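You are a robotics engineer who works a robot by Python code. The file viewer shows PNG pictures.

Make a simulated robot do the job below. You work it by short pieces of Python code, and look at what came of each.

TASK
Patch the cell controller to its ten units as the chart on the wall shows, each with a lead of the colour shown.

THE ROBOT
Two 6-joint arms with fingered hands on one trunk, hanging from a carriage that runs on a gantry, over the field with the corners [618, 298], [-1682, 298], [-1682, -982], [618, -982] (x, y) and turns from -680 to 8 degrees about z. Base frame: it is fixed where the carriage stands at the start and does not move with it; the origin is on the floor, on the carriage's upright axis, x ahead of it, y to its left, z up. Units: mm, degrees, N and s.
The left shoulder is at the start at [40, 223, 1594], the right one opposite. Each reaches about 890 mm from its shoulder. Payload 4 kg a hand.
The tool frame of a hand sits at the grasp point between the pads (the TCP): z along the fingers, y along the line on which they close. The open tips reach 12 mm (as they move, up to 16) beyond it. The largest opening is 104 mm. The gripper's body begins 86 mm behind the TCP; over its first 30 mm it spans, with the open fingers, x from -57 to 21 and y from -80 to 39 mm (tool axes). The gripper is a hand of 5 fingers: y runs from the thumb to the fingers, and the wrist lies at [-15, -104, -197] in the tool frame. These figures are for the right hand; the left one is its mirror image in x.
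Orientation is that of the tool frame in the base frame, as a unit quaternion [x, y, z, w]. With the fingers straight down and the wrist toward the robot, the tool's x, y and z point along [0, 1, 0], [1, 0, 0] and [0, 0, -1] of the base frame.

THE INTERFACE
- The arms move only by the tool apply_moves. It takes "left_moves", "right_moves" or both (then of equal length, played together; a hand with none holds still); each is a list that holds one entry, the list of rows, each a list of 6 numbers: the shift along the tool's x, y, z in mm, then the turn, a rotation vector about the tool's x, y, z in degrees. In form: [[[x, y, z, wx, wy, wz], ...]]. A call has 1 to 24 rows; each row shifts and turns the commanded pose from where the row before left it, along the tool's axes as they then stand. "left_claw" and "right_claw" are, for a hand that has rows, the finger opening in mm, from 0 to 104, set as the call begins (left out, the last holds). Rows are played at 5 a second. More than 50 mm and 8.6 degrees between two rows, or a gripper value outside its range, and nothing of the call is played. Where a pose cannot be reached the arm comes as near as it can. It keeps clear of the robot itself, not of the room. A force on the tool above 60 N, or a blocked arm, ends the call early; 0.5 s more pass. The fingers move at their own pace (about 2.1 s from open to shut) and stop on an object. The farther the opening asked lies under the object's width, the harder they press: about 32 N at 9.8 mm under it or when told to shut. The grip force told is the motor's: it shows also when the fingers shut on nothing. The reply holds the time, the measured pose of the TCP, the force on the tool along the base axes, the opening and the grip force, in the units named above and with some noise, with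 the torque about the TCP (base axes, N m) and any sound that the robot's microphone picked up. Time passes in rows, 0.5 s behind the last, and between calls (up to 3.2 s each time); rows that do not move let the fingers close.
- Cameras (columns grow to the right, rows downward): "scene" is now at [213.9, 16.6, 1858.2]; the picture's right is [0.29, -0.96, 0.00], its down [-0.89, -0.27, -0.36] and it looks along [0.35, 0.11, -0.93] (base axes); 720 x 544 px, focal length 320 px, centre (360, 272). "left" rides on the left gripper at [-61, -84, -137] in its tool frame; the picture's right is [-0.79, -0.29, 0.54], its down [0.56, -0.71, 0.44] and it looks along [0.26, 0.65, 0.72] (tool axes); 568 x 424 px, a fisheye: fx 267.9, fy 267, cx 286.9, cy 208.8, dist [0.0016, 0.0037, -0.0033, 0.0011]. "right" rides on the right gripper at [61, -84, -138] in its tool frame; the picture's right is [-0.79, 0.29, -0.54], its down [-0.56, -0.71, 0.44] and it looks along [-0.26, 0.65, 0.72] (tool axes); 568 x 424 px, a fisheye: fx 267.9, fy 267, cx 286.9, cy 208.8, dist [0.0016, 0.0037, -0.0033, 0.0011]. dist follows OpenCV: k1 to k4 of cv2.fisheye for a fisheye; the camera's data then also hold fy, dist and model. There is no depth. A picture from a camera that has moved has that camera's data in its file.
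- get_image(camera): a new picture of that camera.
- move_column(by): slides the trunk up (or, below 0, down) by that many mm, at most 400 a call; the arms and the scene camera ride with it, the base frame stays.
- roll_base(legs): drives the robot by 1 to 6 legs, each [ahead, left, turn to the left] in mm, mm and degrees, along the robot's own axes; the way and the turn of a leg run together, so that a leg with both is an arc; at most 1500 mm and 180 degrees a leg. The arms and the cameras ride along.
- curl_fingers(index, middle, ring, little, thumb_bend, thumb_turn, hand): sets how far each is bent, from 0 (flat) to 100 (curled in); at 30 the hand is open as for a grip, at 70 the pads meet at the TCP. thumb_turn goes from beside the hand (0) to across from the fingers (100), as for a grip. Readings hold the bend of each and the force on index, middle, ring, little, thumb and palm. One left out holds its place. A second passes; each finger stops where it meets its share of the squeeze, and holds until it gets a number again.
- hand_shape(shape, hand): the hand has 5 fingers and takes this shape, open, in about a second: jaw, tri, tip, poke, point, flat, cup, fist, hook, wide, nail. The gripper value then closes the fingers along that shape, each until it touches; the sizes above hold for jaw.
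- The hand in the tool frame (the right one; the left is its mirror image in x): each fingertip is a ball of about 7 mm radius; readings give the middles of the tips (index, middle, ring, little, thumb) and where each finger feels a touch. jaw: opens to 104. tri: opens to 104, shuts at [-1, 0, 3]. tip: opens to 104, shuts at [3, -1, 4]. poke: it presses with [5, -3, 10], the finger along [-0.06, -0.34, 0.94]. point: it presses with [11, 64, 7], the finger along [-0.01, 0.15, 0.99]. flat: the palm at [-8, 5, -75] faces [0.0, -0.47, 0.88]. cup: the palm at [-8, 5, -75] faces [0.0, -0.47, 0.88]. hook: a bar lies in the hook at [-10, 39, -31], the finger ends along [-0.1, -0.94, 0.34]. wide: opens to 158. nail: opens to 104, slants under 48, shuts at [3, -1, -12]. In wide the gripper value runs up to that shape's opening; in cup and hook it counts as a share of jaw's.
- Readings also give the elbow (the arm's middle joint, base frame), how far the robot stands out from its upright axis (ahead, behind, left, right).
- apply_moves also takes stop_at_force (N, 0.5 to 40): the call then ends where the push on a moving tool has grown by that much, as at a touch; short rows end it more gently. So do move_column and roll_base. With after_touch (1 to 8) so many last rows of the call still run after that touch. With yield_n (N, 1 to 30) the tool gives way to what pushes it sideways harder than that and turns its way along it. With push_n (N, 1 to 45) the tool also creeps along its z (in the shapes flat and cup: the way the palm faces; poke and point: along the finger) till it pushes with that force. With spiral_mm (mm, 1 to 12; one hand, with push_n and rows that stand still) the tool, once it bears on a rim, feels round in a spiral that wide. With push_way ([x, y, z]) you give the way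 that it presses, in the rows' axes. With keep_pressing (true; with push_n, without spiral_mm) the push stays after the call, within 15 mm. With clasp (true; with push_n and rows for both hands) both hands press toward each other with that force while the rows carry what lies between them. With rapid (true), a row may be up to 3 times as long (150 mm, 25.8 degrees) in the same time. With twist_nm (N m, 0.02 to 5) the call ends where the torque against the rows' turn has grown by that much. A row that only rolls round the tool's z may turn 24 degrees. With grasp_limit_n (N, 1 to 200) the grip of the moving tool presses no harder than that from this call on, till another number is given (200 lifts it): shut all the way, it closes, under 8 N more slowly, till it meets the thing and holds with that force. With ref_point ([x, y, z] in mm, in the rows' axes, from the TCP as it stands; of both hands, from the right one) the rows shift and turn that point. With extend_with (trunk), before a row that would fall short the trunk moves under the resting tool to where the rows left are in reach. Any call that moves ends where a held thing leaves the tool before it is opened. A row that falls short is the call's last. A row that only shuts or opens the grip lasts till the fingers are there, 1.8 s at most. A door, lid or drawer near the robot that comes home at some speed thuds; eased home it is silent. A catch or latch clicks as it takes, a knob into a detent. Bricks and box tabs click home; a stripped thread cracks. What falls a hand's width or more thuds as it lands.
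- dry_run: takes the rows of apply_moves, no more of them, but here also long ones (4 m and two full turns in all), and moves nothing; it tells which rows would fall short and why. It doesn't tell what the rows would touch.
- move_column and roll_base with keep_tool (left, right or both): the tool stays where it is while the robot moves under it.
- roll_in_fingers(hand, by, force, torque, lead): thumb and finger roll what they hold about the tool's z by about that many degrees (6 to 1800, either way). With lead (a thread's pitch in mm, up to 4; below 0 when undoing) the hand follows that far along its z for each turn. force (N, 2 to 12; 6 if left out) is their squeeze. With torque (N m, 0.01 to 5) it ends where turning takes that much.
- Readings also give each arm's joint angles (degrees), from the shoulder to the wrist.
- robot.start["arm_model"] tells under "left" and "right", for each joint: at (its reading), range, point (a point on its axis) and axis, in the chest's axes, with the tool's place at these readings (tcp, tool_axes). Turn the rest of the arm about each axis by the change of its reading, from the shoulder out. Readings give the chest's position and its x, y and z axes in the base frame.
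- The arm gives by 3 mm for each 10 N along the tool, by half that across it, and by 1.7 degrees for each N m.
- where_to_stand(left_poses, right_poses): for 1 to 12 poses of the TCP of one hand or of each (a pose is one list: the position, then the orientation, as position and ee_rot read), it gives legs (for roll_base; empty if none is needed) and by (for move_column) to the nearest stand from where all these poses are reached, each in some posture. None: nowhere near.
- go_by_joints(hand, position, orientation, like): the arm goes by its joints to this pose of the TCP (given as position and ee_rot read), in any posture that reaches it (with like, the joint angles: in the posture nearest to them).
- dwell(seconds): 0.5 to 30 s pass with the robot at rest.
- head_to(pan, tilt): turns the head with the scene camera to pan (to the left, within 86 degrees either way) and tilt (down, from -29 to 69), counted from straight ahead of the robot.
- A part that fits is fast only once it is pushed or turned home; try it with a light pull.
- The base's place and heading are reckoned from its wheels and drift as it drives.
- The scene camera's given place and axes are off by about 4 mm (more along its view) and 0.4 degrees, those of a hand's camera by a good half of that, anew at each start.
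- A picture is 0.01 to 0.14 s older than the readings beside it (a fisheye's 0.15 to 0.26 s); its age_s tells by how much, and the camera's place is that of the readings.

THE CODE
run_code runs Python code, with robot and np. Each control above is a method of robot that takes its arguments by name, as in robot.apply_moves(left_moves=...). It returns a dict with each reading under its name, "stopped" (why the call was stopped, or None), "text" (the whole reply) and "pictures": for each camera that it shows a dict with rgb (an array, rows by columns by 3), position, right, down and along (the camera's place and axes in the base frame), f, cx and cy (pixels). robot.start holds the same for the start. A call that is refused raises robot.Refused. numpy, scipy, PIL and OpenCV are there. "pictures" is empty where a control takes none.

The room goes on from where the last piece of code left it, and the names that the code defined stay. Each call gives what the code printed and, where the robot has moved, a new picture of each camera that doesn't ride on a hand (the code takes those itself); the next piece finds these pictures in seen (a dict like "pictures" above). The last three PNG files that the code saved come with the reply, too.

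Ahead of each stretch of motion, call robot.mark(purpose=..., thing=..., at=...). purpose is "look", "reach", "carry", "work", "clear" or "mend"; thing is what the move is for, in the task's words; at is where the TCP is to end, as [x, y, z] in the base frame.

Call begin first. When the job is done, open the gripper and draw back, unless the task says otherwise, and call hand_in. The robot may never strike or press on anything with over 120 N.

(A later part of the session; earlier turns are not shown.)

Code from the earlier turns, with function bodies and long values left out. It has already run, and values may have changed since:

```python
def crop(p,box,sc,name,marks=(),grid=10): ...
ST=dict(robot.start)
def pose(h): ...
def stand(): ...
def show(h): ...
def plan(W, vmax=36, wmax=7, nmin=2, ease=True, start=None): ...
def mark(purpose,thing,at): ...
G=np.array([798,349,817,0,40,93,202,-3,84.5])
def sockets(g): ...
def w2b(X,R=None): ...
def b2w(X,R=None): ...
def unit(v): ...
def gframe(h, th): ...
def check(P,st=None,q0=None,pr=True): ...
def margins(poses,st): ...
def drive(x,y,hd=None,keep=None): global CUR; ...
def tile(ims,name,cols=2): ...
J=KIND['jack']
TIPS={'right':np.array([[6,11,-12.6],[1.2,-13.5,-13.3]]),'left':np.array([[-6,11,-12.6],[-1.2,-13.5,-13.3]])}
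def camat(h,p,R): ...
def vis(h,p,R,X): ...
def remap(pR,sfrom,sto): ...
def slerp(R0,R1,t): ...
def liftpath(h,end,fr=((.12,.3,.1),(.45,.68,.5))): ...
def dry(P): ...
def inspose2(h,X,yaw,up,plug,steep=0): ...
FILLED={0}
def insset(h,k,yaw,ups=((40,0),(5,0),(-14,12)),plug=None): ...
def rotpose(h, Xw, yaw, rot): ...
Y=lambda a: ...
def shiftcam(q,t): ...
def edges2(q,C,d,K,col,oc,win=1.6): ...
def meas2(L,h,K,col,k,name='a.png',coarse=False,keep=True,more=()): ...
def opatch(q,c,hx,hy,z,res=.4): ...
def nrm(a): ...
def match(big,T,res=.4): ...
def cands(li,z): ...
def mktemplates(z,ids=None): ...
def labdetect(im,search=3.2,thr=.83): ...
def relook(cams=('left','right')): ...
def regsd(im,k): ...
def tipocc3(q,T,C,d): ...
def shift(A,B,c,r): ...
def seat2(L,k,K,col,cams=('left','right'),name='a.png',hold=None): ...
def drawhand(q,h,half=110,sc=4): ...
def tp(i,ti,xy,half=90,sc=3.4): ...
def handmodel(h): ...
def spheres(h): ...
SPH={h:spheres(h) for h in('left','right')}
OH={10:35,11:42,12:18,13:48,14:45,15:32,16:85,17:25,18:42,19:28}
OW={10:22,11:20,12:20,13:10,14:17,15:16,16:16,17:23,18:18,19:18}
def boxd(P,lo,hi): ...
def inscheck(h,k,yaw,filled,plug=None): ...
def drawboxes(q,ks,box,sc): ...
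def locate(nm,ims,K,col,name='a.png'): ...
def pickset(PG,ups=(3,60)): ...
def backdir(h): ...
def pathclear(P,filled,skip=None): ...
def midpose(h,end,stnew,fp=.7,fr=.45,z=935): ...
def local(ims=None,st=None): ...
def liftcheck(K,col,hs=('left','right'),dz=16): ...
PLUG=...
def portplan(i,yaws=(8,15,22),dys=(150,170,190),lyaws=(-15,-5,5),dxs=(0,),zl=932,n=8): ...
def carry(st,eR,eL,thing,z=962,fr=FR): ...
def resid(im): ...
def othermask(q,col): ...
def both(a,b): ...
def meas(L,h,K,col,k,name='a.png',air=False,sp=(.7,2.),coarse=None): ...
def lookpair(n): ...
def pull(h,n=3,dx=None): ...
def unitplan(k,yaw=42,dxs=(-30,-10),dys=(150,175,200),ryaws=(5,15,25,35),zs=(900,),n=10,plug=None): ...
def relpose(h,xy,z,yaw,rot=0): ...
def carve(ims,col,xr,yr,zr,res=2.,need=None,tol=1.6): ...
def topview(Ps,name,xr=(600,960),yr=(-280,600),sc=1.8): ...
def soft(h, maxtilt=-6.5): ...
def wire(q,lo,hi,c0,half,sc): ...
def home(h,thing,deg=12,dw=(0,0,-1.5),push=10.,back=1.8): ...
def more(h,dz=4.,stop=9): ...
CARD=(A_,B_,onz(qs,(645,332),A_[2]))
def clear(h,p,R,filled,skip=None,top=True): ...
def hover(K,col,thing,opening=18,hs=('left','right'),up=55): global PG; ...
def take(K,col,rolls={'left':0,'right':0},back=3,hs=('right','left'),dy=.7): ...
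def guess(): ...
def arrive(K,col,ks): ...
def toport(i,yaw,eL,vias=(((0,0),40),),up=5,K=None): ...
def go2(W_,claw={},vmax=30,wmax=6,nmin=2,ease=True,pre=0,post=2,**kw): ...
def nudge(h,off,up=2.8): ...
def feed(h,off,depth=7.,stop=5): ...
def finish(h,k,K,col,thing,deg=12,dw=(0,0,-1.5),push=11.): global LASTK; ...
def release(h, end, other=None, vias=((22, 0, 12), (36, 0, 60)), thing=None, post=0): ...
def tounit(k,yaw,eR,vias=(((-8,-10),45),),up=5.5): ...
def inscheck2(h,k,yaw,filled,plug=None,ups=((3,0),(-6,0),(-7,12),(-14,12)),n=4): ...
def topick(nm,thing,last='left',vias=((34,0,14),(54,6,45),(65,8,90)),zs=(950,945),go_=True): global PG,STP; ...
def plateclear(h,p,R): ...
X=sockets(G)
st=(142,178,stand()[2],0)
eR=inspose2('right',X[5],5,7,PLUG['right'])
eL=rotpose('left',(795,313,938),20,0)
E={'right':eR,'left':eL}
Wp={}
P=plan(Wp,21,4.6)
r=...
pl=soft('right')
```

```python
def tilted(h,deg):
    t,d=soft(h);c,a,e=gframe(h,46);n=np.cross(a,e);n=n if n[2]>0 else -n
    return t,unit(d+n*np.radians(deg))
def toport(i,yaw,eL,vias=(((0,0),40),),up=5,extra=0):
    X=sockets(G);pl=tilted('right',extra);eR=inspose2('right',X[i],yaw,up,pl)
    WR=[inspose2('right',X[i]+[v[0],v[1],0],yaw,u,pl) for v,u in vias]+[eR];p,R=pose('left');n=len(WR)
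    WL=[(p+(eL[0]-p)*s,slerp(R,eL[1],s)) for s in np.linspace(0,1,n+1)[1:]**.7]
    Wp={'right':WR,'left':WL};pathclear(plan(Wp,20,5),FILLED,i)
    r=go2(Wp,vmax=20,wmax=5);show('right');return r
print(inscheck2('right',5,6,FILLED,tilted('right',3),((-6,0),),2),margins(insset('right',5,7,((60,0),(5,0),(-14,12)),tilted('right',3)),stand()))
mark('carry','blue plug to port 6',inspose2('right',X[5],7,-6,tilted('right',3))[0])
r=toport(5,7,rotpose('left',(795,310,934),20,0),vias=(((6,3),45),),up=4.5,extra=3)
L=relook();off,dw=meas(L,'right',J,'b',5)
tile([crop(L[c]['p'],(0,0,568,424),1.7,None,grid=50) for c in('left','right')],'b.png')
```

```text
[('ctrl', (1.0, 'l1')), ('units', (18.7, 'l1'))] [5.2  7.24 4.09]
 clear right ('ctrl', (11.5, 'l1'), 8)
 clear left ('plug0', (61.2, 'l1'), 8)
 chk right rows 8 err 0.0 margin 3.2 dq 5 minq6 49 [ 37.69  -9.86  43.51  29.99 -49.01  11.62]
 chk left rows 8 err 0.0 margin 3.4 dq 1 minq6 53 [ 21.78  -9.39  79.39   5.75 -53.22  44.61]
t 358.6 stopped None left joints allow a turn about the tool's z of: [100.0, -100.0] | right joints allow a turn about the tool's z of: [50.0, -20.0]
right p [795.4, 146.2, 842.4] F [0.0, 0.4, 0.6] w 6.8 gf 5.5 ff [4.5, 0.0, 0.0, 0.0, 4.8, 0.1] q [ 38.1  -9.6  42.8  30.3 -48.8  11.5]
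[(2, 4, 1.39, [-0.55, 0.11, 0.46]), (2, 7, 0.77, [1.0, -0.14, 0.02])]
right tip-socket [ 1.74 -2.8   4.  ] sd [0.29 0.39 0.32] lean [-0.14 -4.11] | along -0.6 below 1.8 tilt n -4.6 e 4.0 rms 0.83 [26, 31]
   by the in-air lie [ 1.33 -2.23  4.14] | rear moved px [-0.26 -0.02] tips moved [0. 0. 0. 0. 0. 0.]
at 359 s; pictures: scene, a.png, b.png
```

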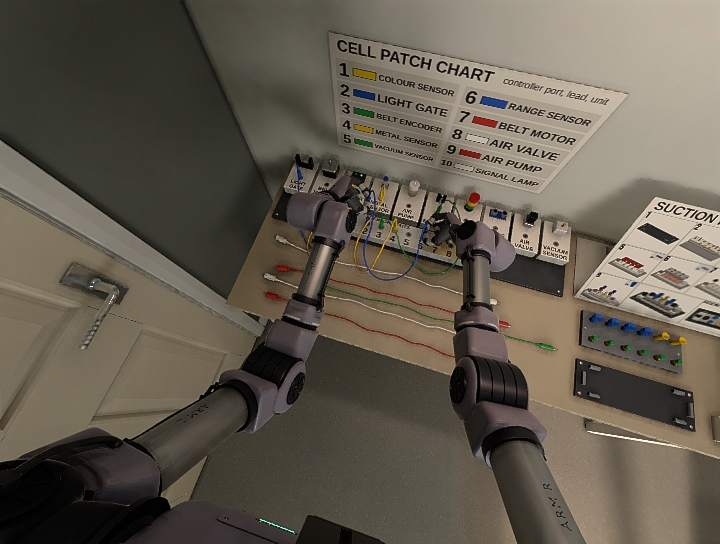

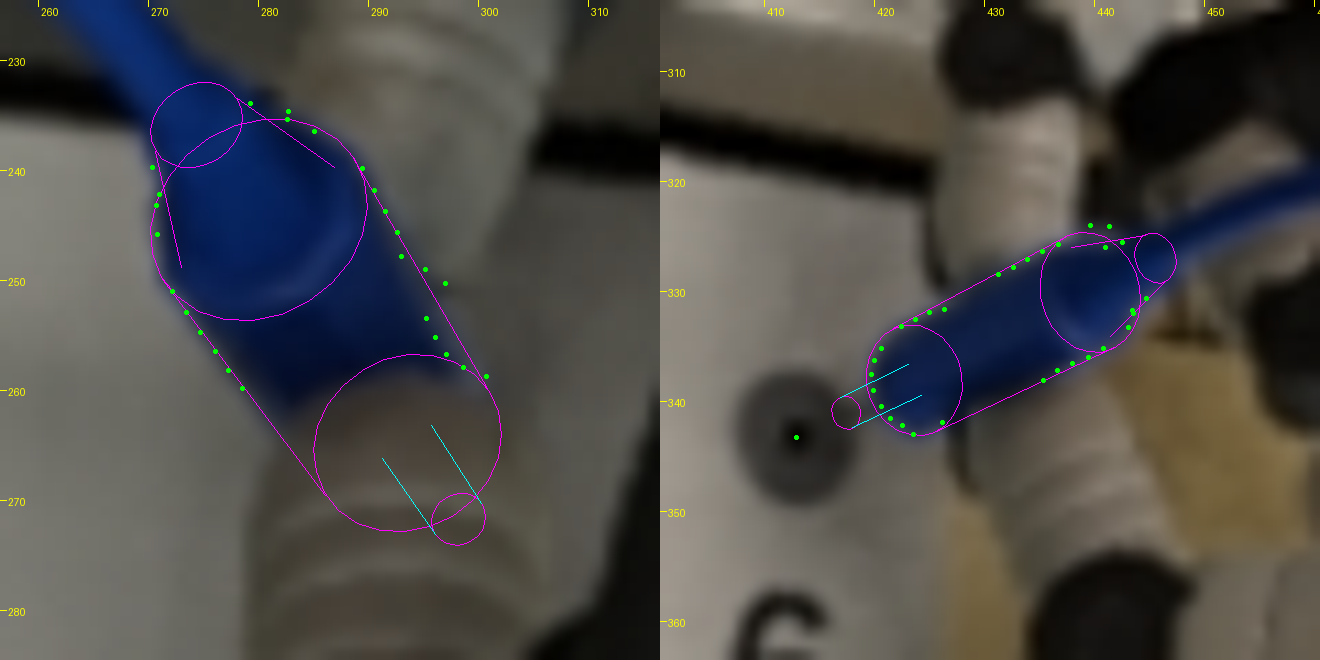

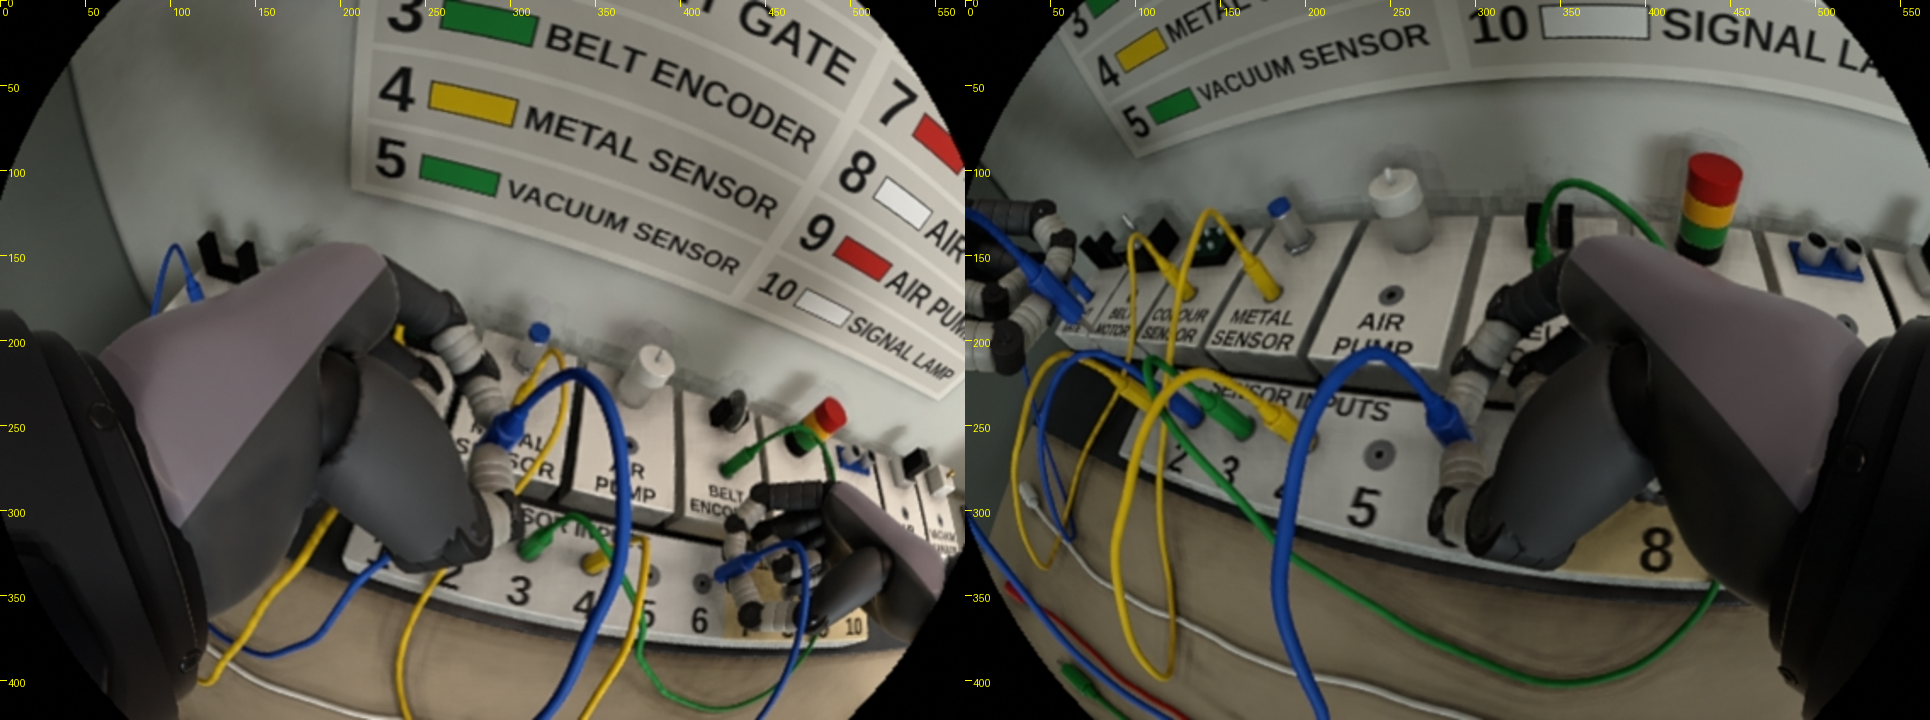

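```python
nudge('right',off,2.8)
L=relook();off,dw=meas(L,'right',J,'b',5)
```

```text
t 359.5 stopped None right joints allow a turn about the tool's z of: [50.0, -20.0]
right p [793.3, 148.1, 840.0] F [0.6, 0.2, -0.2] w 6.8 gf 5.6 ff [4.6, 0.1, 0.0, 0.0, 4.9, 0.0] q [ 37.6  -9.9  43.3  29.9 -48.7  11.7]
[(2, 4, 0.34, [-0.33, 0.01, 0.49]), (2, 8, 0.4, [0.39, 0.25, -0.21])]
right tip-socket [-0.19  0.51  2.95] sd [0.34 0.41 0.36] lean [-0.25 -3.65] | along -0.8 below 1.7 tilt n -4.3 e 4.0 rms 0.74 [26, 29]
   by the in-air lie [0.04 1.02 3.01] | rear moved px [-0.18 -0.12] tips moved [0. 0. 0. 0. 0. 0.]
at 360 s; pictures: scene, a.png
```

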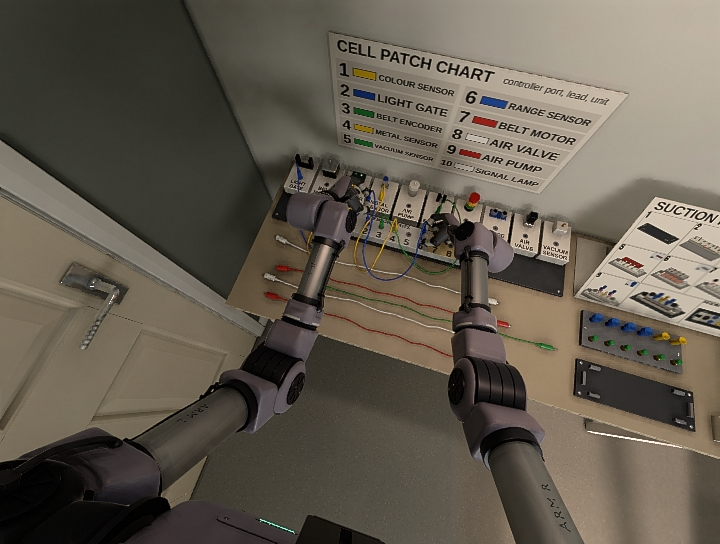

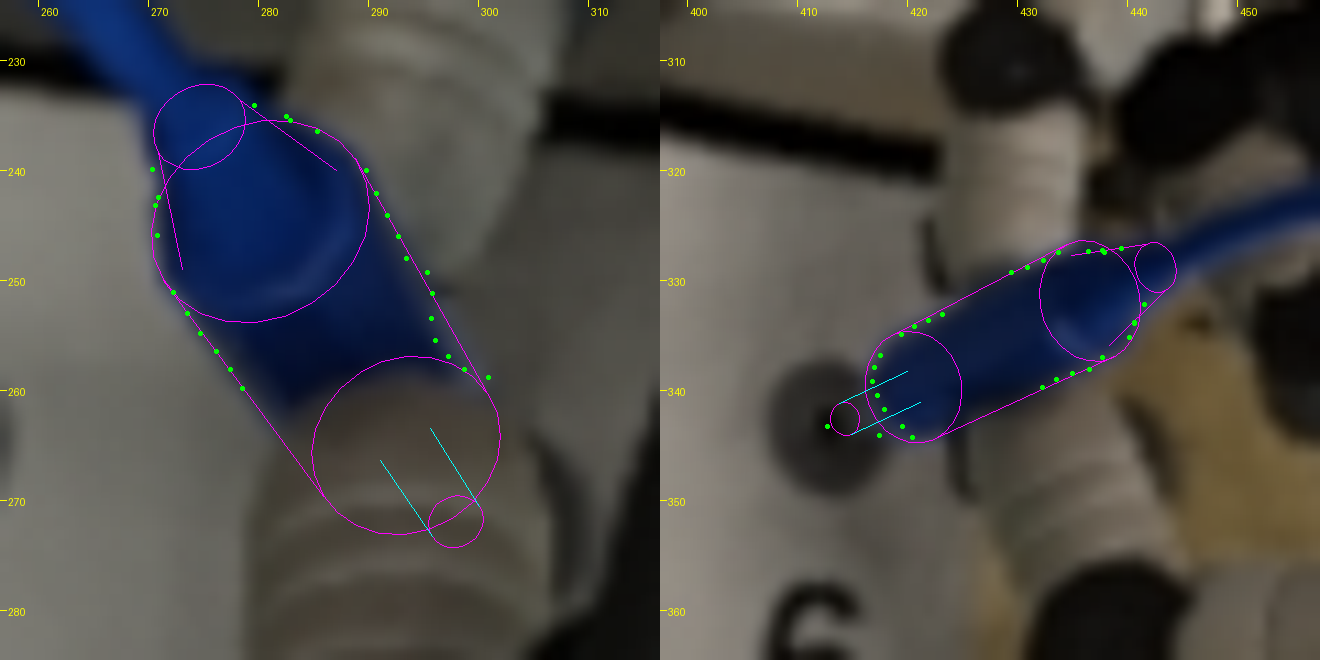

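```python
mark('work','blue plug into port 6',pose('right')[0]+[0,0,-17])
r=feed('right',off+[0,.2,0],depth=6.5)
L=relook();off,dw=meas(L,'right',J,'b',5,sp=(1.5,4))
```

```text
t 361.4 stopped None right joints allow a turn about the tool's z of: [40.0, -10.0]
right p [792.9, 148.4, 832.1] F [-1.2, 0.4, 2.7] w 6.9 gf 10.4 ff [7.1, 0.1, 0.1, 0.0, 7.5, 0.0] q [ 38.6  -9.6  40.1  31.4 -46.8  10. ]
went 7.9 of 9.5
[(3, 4, 0.36, [-0.33, -0.05, 0.53]), (2, 9, 0.35, [0.34, 0.27, -0.65])]
right tip-socket [-0.36  0.84 -4.85] sd [0.38 0.44 0.43] lean [-0.36 -1.81] | along -1.4 below 2.1 tilt n -2.5 e 4.1 rms 0.64 [25, 30]
   by the in-air lie [ 0.01  0.18 -5.43] | rear moved px [-0.28 -0.17] tips moved [ 0.   0.   0.   0.2  1.1 -0.4]
at 362 s; pictures: scene, a.png
```

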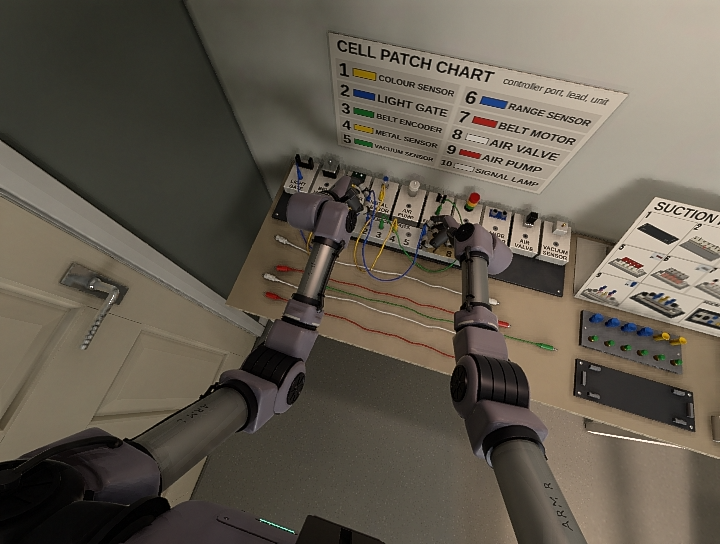

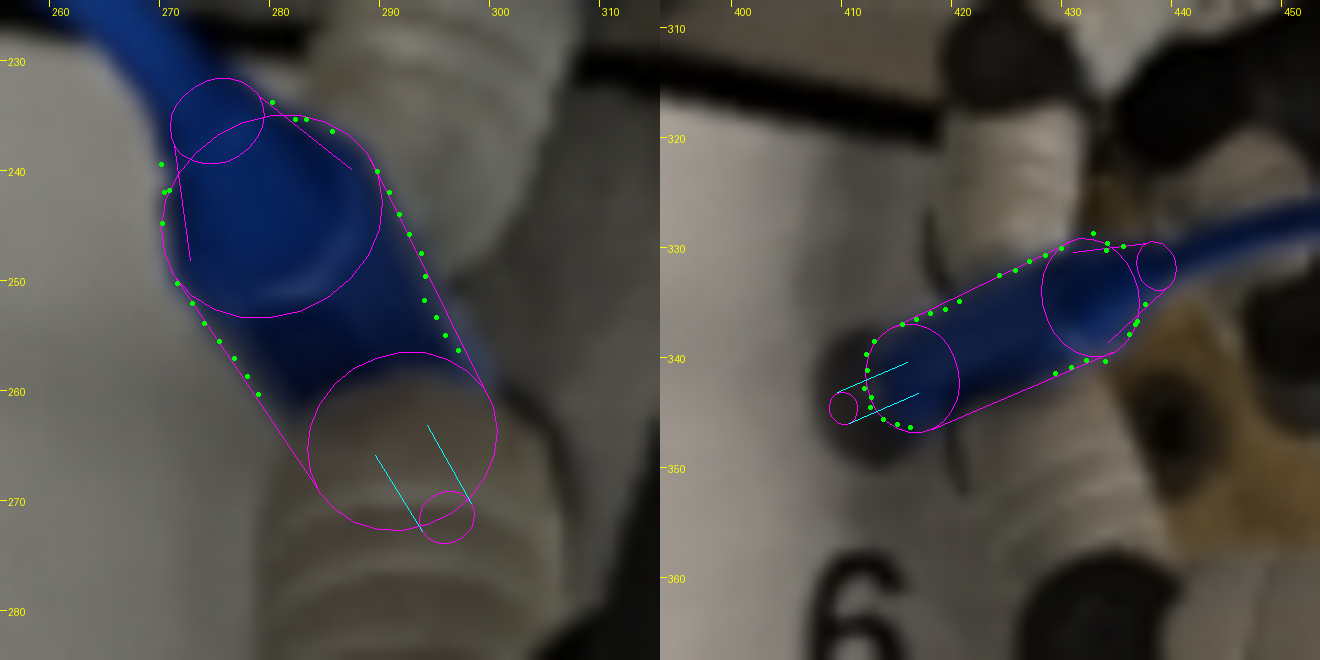

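```python
sn,L=finish('right',5,J,'b','blue plug into port 6',11,(0,0,-1.5),11)
print(sn,FILLED)
```

```text
chk right rows 3 err 0.0 margin 3.6 dq 7 minq6 47 [ 36.54 -13.54  43.94  13.01 -46.82  16.75]
t 362.6 stopped None right joints allow a turn about the tool's z of: [40.0, -30.0]
right p [793.8, 147.1, 828.4] F [-1.4, 1.8, 3.1] w 5.6 gf 19.9 ff [17.9, 0.0, 0.1, 0.0, 18.2, 0.0] q [ 36.9 -13.4  43.2  13.6 -46.4  16.5]
t 364.3 stopped None right joints allow a turn about the tool's z of: [40.0, -20.0] | heard: snap
right p [794.5, 145.8, 822.0] F [1.7, 1.4, 8.7] w 7.0 gf 19.9 ff [21.9, 0.0, 0.1, 0.0, 20.0, 0.0] q [ 37.2 -13.1  41.2  14.4 -44.5  15.5]
went 6.4 SNAP
t 365.7 stopped None right joints allow a turn about the tool's z of: [40.0, -30.0]
right p [791.8, 146.4, 824.1] F [1.9, 0.0, -2.6] w 3.8 gf 13.4 ff [14.1, 0.1, 0.0, 0.0, 11.4, 0.0] q [ 37.  -13.2  42.2  14.  -45.7  16. ]
pull: rose 2.1 mean [2.61, -0.3, -3.54]
[(3, 4, 0.85, [-0.37, -0.04, 0.27]), (2, 12, 1.03, [0.31, 0.03, 0.63])]
front face - socket [-0.12 -0.2   0.94] lean [ 1.67 -1.91] rms 0.69 [40, 24]
True {0, 1, 2, 3, 5, 10, 12, 13, 15}
at 366 s; pictures: scene, a.png
```

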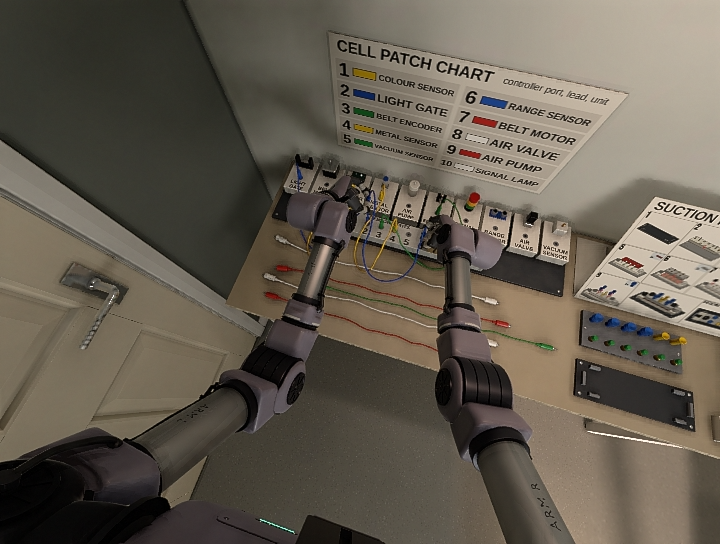

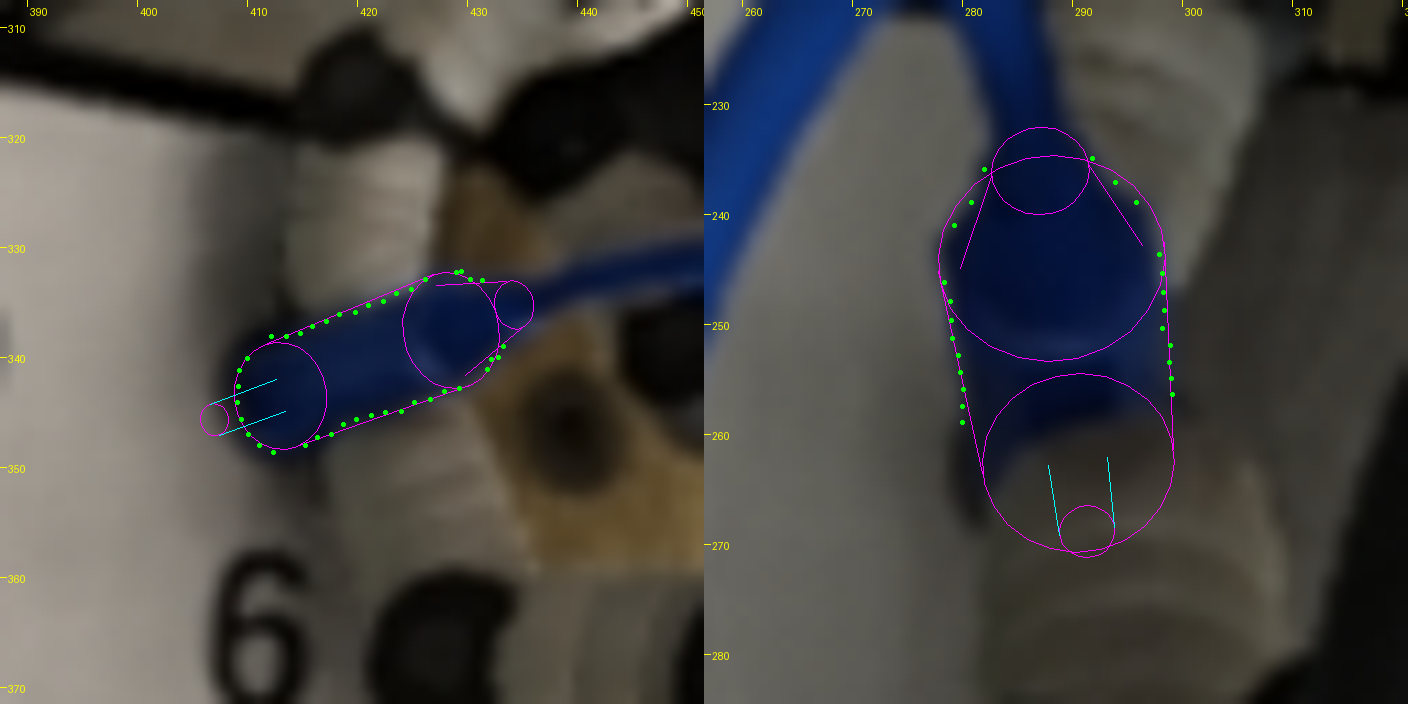

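```python
print(soft('left'),inscheck2('left',17,40,FILLED,soft('left')),inscheck2('left',17,30,FILLED,soft('left')),inscheck2('left',17,48,FILLED,soft('left')))
unitplan(17,40,dxs=(-60,-35,-15),dys=(130,150,175),ryaws=(5,15,25,35,45),zs=(884,915),n=12,plug=soft('left'))
```

```text
(array([20.32,  5.32, 12.52]), array([0.75, 0.19, 0.64])) [('orn17', (-0.2, 'i2')), ('units', (1.9, 'l1')), ('ctrl', (14.8, 'l2')), ('orn16', (17.0, 'i1'))] [('orn17', (-4.4, 'i2')), ('units', (1.9, 'l1')), ('orn16', (13.2, 'i1')), ('ctrl', (21.0, 'l2'))] [('units', (1.9, 'l1')), ('orn17', (3.7, 'i2')), ('ctrl', (11.4, 'l2')), ('orn16', (18.9, 'i1'))]
at 366 s; pictures: none, as the robot has not moved
```

```python
print(OW,OH,CARD)
def watchscan(k,yaw,xs,dys,yrs,zs,rots=(0,),sts=None,n=14,need=15,plug=None,ups=((80,0),(5,0),(-14,10))):
    Xk=sockets(G)[k];z=stand()[2];out=[]
    sts=sts or [(x,Xk[1]+dy,z,0) for x in(150,190,230) for dy in(-230,-190,-150,-110)]
    ML={st:margins(insset('left',k,yaw,ups,plug),st).min() for st in sts}
    print({tuple(np.round(s[:2]).tolist()+[s[3]]):round(float(m),1) for s,m in ML.items()})
    PL=[]
    for _,p,R in insset('left',k,yaw,ups,plug):
        P_,Rr,N=SPH['left'];PL.append((P_@R.T+p,Rr))
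    for x in xs:
      for dy in dys:
        for yr in yrs:
          for zr in zs:
           for rot in rots:
            p,R=rotpose('right',(x,Xk[1]-dy,zr),yr,rot);v=vis('right',p,R,Xk+[0,0,20])
            if v[0]<need: continue
            c=clear('right',p,R,FILLED)[0]
            if c[1][0]<14: continue
            P_,Rr,N=SPH['right'];Q=P_@R.T+p
            hh=min((np.linalg.norm(Q[:,None]-A[None],axis=2)-Rr[:,None]-B[None]).min() for A,B in PL)
            if hh<25: continue
            out.append((round(v[2]),x,dy,zr,yr,rot,np.round(v[1]).tolist(),c,round(hh),p,R))
    out.sort(key=lambda o:o[0]);res=[];print(len(out),'candidates')
    for o in out[:60]:
        best=None
        for st in sts:
            if ML[st]<2: continue
            m=margins([('right',o[-2],o[-1])],st)[0]
            if best is None or min(m,ML[st])>best[0]: best=(min(m,ML[st]),st,m)
        if best and best[0]>1.5:
            print(o[:-2],np.round(best[1],1).tolist(),round(float(ML[best[1]]),1),round(float(best[2]),1));res.append(o)
            if len(res)>=n: break
watchscan(17,47,(780,810,840,870),(90,110,130,150),(0,12,24,36),(870,895,920),plug=soft('left'))
```

```text
{10: 22, 11: 20, 12: 20, 13: 8, 14: 14, 15: 15, 16: 13, 17: 21, 18: 15, 19: 15} {10: 35, 11: 42, 12: 18, 13: 48, 14: 45, 15: 32, 16: 85, 17: 25, 18: 42, 19: 28} (array([ 764.91, -295.06,  775.64]), array([ 911.69, -291.69, 1044.12]), array([ 772.79, -732.03,  775.64]))
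{(150.0, -277.0, 0): -1.2, (150.0, -237.0, 0): -2.0, (150.0, -197.0, 0): -4.7, (150.0, -157.0, 0): -16.8, (190.0, -277.0, 0): 7.9, (190.0, -237.0, 0): 4.8, (190.0, -197.0, 0): 0.4, (190.0, -157.0, 0): -3.6, (230.0, -277.0, 0): 7.1, (230.0, -237.0, 0): 1.8, (230.0, -197.0, 0): -3.3, (230.0, -157.0, 0): -7.9}
80 candidates
(287, 780, 110, 870, 36, 0, [286.0, 142.0], ('card', (26.9, 'p3')), 60) [190.0, -236.7, 1354.7, 0.0] 4.8 1.6
(295, 840, 110, 920, 24, 0, [238.0, 219.0], ('card', (17.2, 'p3')), 62) [190.0, -236.7, 1354.7, 0.0] 4.8 2.0
(307, 810, 110, 920, 36, 0, [276.0, 190.0], ('card', (25.0, 'p3')), 55) [190.0, -236.7, 1354.7, 0.0] 4.8 3.1
at 366 s; pictures: none, as the robot has not moved
```

```python
def occl(cam,h,p,R,pts):
    P_,Rr,N=SPH[h];Q=P_@R.T+p;o=[]
    for x in pts:
        v=cam-x;Lv=np.linalg.norm(v);v=v/Lv;t=np.clip((Q-x)@v,0,Lv);o.append(round(float((np.linalg.norm(Q-x-t[:,None]*v,axis=1)-Rr).min()),0))
    return o
X=sockets(G);pL,RL=inspose2('left',X[17],46,3,soft('left'))
st=(190,-250,stand()[2],0)
print(margins(insset('left',17,46,((80,0),(5,0),(-14,10)),soft('left')),st))
for c in((780,110,870,36),(840,110,920,24),(810,110,920,36),(810,120,900,24),(820,125,910,15),(800,140,900,15),(830,130,935,12),(790,150,900,10)):
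    p,R=rotpose('right',(c[0],X[17][1]-c[1],c[2]),c[3],0);cam=camat('right',p,R)['position'];v=vis('right',p,R,X[17]+[0,0,20])
    print(c,np.round(cam),occl(cam,'left',pL,RL,[w2b(X[17]+[0,0,z]) for z in(0,10,17,25,32,40,47)]),round(v[0]),round(v[2]),clear('right',p,R,FILLED)[0],margins([('right',p,R)],st))
```

```text
[6.72 8.25 7.62]
(780, 110, 870, 36) [ 738. -227. 1009.] [3.0, -3.0, -5.0, -4.0, -4.0, -1.0, 5.0] 40 287 ('card', (26.9, 'p3')) [1.07]
(840, 110, 920, 24) [ 784. -217. 1059.] [-0.0, -0.0, -1.0, -2.0, -2.0, 1.0, 5.0] 29 295 ('card', (17.2, 'p3')) [1.2]
(810, 110, 920, 36) [ 768. -227. 1059.] [-0.0, -2.0, -1.0, -2.0, -3.0, 1.0, 5.0] 16 307 ('card', (25.0, 'p3')) [2.39]
(810, 120, 900, 24) [ 754. -227. 1039.] [0.0, -3.0, -3.0, -3.0, -3.0, 0.0, 5.0] 46 299 ('card', (18.2, 'p3')) [-2.15]
(820, 125, 910, 15) [ 756. -223. 1049.] [-1.0, -4.0, -3.0, -3.0, -3.0, 0.0, 5.0] 51 302 ('card', (15.3, 'p3')) [-5.38]
(800, 140, 900, 15) [ 736. -238. 1039.] [1.0, -4.0, -5.0, -3.0, -4.0, -0.0, 5.0] 67 314 ('card', (7.7, 'p3')) [-6.47]
(830, 130, 935, 12) [ 763. -225. 1074.] [-2.0, -2.0, -2.0, -3.0, -3.0, 1.0, 5.0] 49 318 ('card', (12.7, 'p3')) [-6.24]
(790, 150, 900, 10) [ 721. -243. 1039.] [2.0, -4.0, -6.0, -4.0, -4.0, -0.0, 5.0] 77 323 ('card', (5.7, 'p3')) [-9.03]
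at 366 s; pictures: none, as the robot has not moved
```

```python
st=(190,-250,stand()[2],0)
for xr,yr_,yaw in((580,-30,14),(570,-30,22),(560,-25,22),(580,-20,25)):
    eR=relpose('right',(xr,yr_),950,yaw);eL=relpose('left',(592,160),948,26)
    a=remap(eR,stand(),st);b=remap(eL,stand(),st)
    cam=camat('right',*a)['position'];t,d=PLUG['left'];pts=[b[0]+b[1]@(t-s*d) for s in(0,10,17,25,32,40,47)]
    print(xr,yr_,yaw,clear('right',*a,FILLED)[0],margins([('right',*eR),('left',*eL)],stand()),occl(cam,'left',*b,pts),vis('right',*a,b2w(pts[3]))[:3])
```

```text
580 -30 14 ('card', (33.5, 'i1')) [-1.35  0.74] [16.0, 10.0, 6.0, 3.0, 1.0, 3.0, 7.0] (np.float64(126.71377810342958), array([126.71, 203.25]), np.float64(292.7443670867314))
570 -30 22 ('card', (34.2, 'l1')) [1.16 0.74] [17.0, 11.0, 6.0, 3.0, 1.0, 3.0, 7.0] (126.0693801296793, array([148.93, 178.5 ]), np.float64(300.1419164339279))
560 -25 22 ('card', (42.9, 'l1')) [-0.43  0.74] [16.0, 10.0, 6.0, 2.0, 1.0, 3.0, 7.0] (120.90176467602711, array([157.43, 172.9 ]), np.float64(298.8898738913939))
580 -20 25 ('card', (21.9, 'l1')) [1.92 0.74] [17.0, 11.0, 7.0, 3.0, 2.0, 3.0, 7.0] (120.49796843031542, array([153.9 , 181.04]), np.float64(291.003864781112))
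at 366 s; pictures: none, as the robot has not moved
```

```python
for x in(592,605,620):
    print('L',x,[(y,yaw,round(float(margins([('left',*relpose('left',(x,y),948,yaw))],stand())[0]),1)) for y in(160,180) for yaw in(26,34,42)])
for x in(580,592,605):
    o=[]
    for y in(-15,-35):
        for yaw in(15,25,33):
            e=relpose('right',(x,y),955,yaw);o.append((y,yaw,round(float(margins([('right',*e)],stand())[0]),1),clear('right',*remap(e,stand(),st),FILLED)[0][1][0]))
    print('R',x,o)
```

```text
L 592 [(160, 26, 0.7), (160, 34, -3.0), (160, 42, -6.5), (180, 26, 4.1), (180, 34, 0.2), (180, 42, -3.3)]
L 605 [(160, 26, 1.2), (160, 34, -2.4), (160, 42, -5.7), (180, 26, 4.4), (180, 34, 0.7), (180, 42, -2.7)]
L 620 [(160, 26, 1.7), (160, 34, -1.8), (160, 42, -4.9), (180, 26, 4.8), (180, 34, 1.2), (180, 42, -2.1)]
R 580 [(-15, 15, -3.0, 36.0), (-15, 25, 1.2, 24.3), (-15, 33, 4.1, 16.0), (-35, 15, -0.3, 35.1), (-35, 25, 3.8, 24.5), (-35, 33, 6.5, 16.3)]
R 592 [(-15, 15, -1.9, 25.4), (-15, 25, 2.3, 13.7), (-15, 33, 5.3, 5.4), (-35, 15, 0.8, 24.7), (-35, 25, 4.8, 14.0), (-35, 33, 7.6, 5.7)]
R 605 [(-15, 15, -0.6, 14.0), (-15, 25, 3.6, 2.3), (-15, 33, 6.7, -6.0), (-35, 15, 1.9, 13.5), (-35, 25, 5.9, 2.6), (-35, 33, 8.9, -5.7)]
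at 366 s; pictures: none, as the robot has not moved
```

```python
st=(190,-250,stand()[2],0)
r=release('right',relpose('right',(578,-32),955,23),relpose('left',(598,178),948,25),vias=((16,0,6),(30,18,30),(38,30,80)),thing='blue plug in port 6',post=1)
show('left');show('right')
if not r['stopped']:
    mark('carry','blue plug to the range sensor',inspose2('left',X[17],46,5,soft('left'))[0])
    r=drive(st[0],st[1],0)
    if not r['stopped']:
        L=arrive(J,'b',(17,None));crop(L['scene']['p'],(150,130,470,330),5,'c.png',grid=20)
```

```text
clear right ('ctrl', (10.0, 'l1'), 1)
 clear left ('plug0', (65.9, 'l1'), 1)
 chk right rows 11 err 0.0 margin 2.4 dq 8 minq6 47 [ 24.66 -11.15  82.91  30.99 -79.2    7.83]
 chk left rows 11 err 0.0 margin 3.0 dq 2 minq6 54 [ 11.76  -6.62  95.93   4.53 -58.84  49.34]
t 370.2 stopped None left joints allow a turn about the tool's z of: [160.0, -140.0] | right joints allow a turn about the tool's z of: [10.0, -70.0]
left p [744.2, 350.5, 935.5] F [0.0, 0.1, 0.5] w 5.5 gf 5.2 ff [4.8, 0.1, 0.0, 0.1, 4.9, 0.1] q [ 12.   -6.3  95.6   5.2 -58.8  48.6]
right p [718.1, 151.5, 945.2] F [0.6, -0.1, -0.6] w 22.5 gf 0.0 ff [0.1, 0.0, 0.0, 0.1, 0.0, 0.0] q [ 24.9 -11.5  83.   30.  -79.6   8.1]
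t 372.8 stopped None 
stand [ 189.1  -259.2  1354.9    -0.47]
[(4, 2, 1.12, [0.16, 0.14, 0.26]), (6, 3, 0.66, [-0.27, 0.03, 0.04]), (5, 0, 0.17, [0.05, -0.01, 0.01])]
left p [793.4, -92.1, 936.0] F [0.6, 0.1, -0.4] w 5.5 gf 5.5 ff [4.8, 0.1, 0.1, 0.0, 4.8, 0.2] q [ 11.9  -6.5  95.6   4.9 -58.4  49.2]
left tip-socket [-94.48 -37.55  93.12] sd [0.31 0.37 0.28] lean [0.17 9.03] | along 5.0 below 3.4 tilt n -8.4 e 3.8 rms 0.62 [21, 34]
left tip-socket [-94.45 -37.54  93.12] sd [0.31 0.37 0.27] lean [0.22 9.01] | along 5.0 below 3.4 tilt n -8.3 e 3.8 rms 0.62 [21, 34]
right p [765.0, -290.5, 945.5] F [-0.3, -0.1, 0.3] w 22.5 gf 0.1 ff [0.1, 0.1, 0.0, 0.0, 0.1, 0.0] q [ 24.9 -11.4  83.2  30.2 -79.8   8.2]
at 373 s; pictures: scene, a.png, b.png, c.png
```

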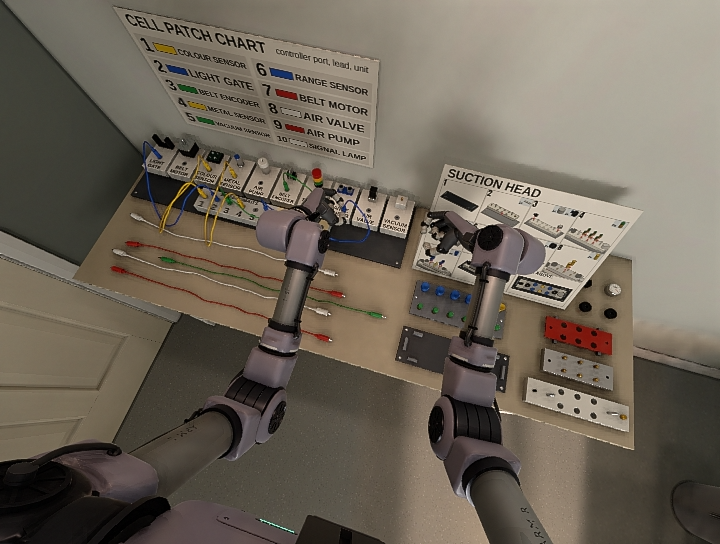

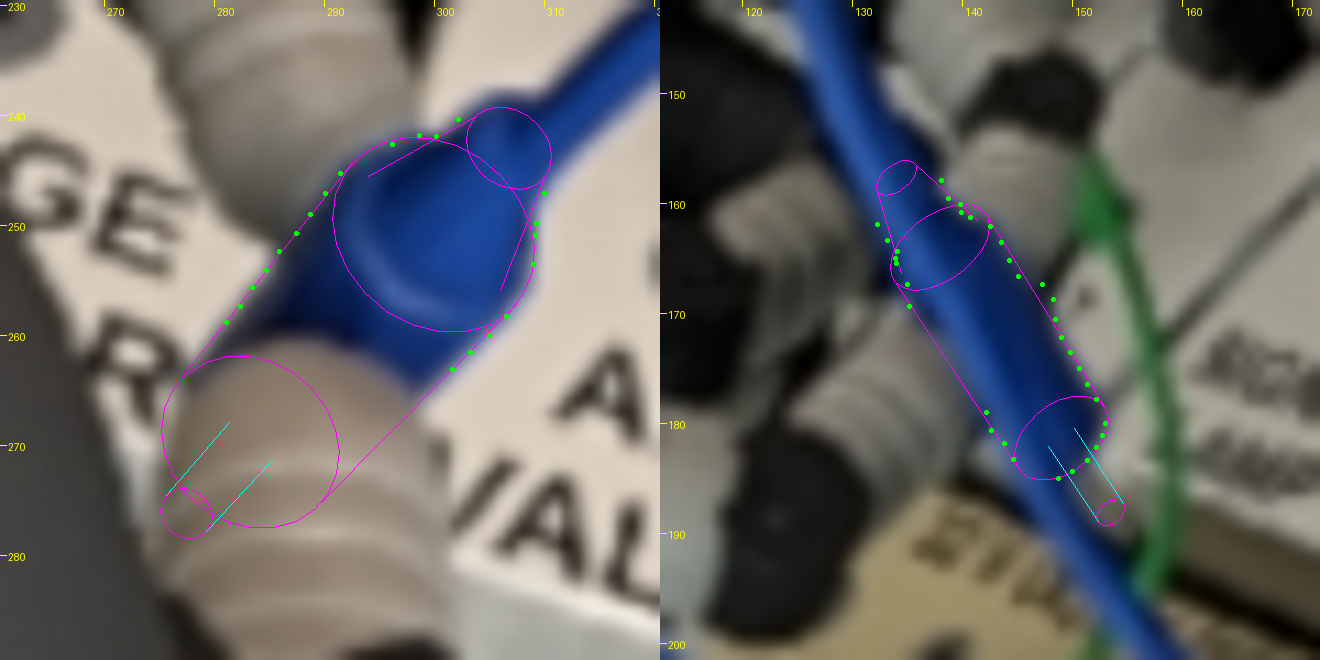

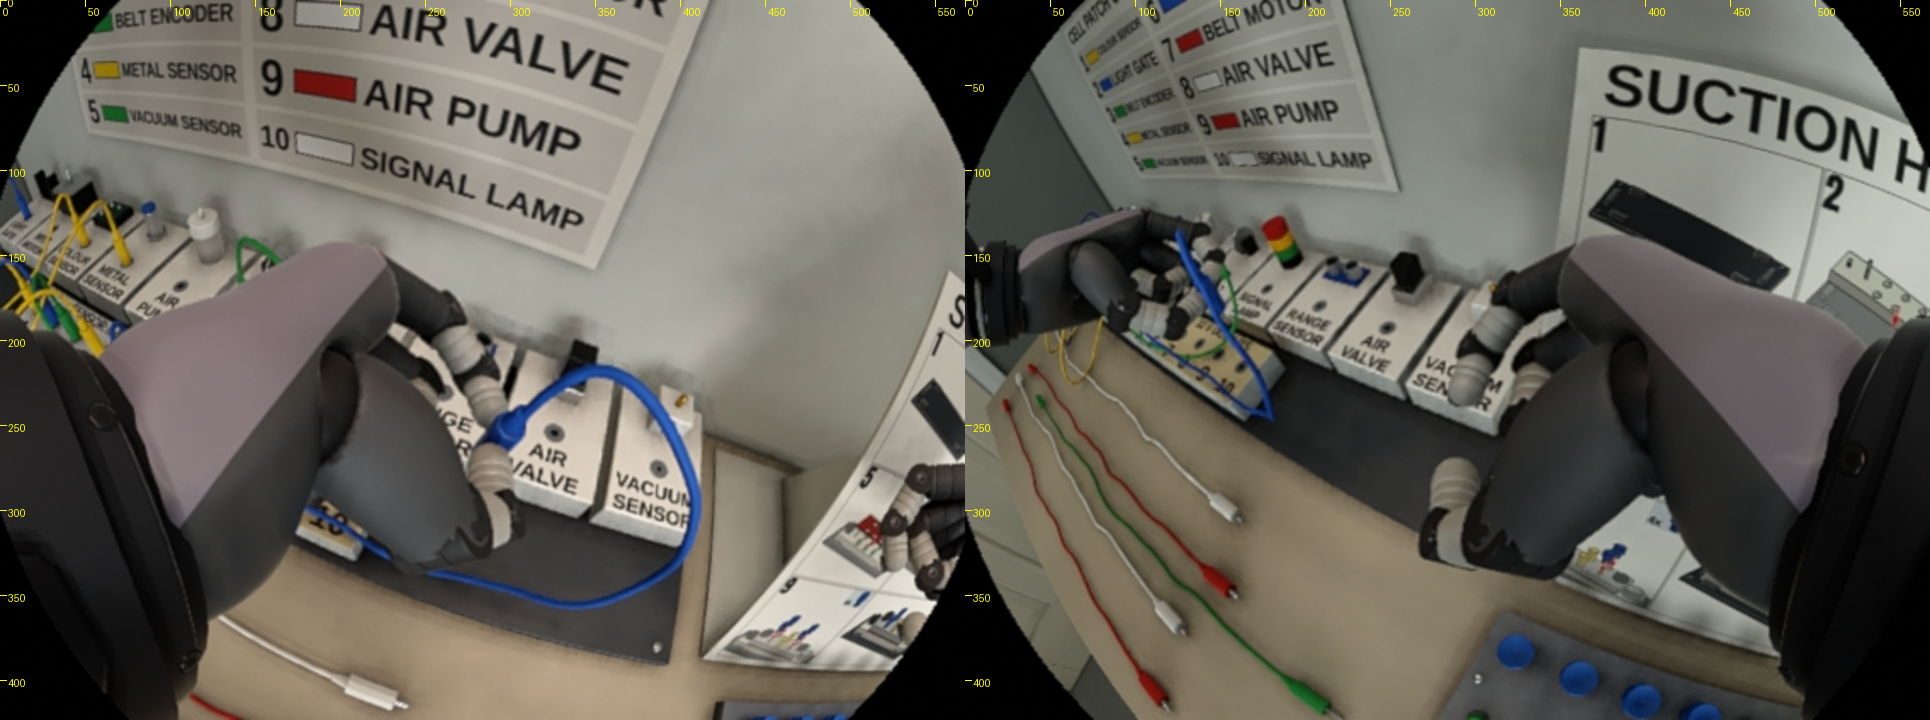

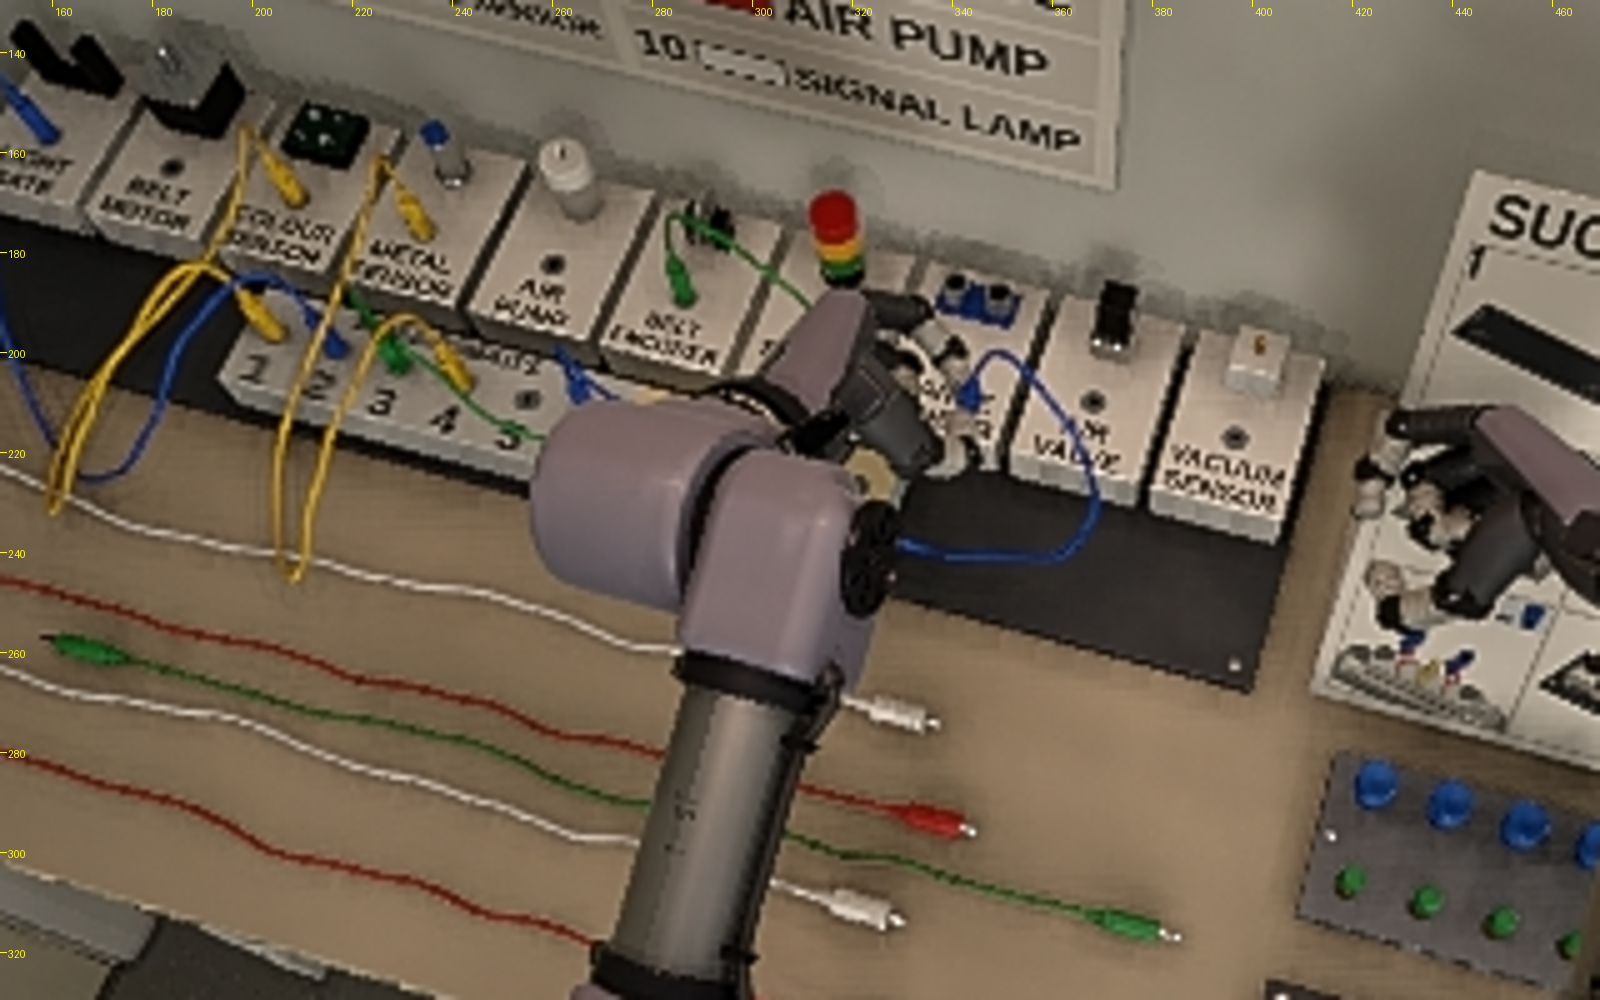

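```python
crop(L['right']['p'],(40,110,260,290),7,'b.png',grid=20)
```

```text
at 373 s; pictures: b.png
```

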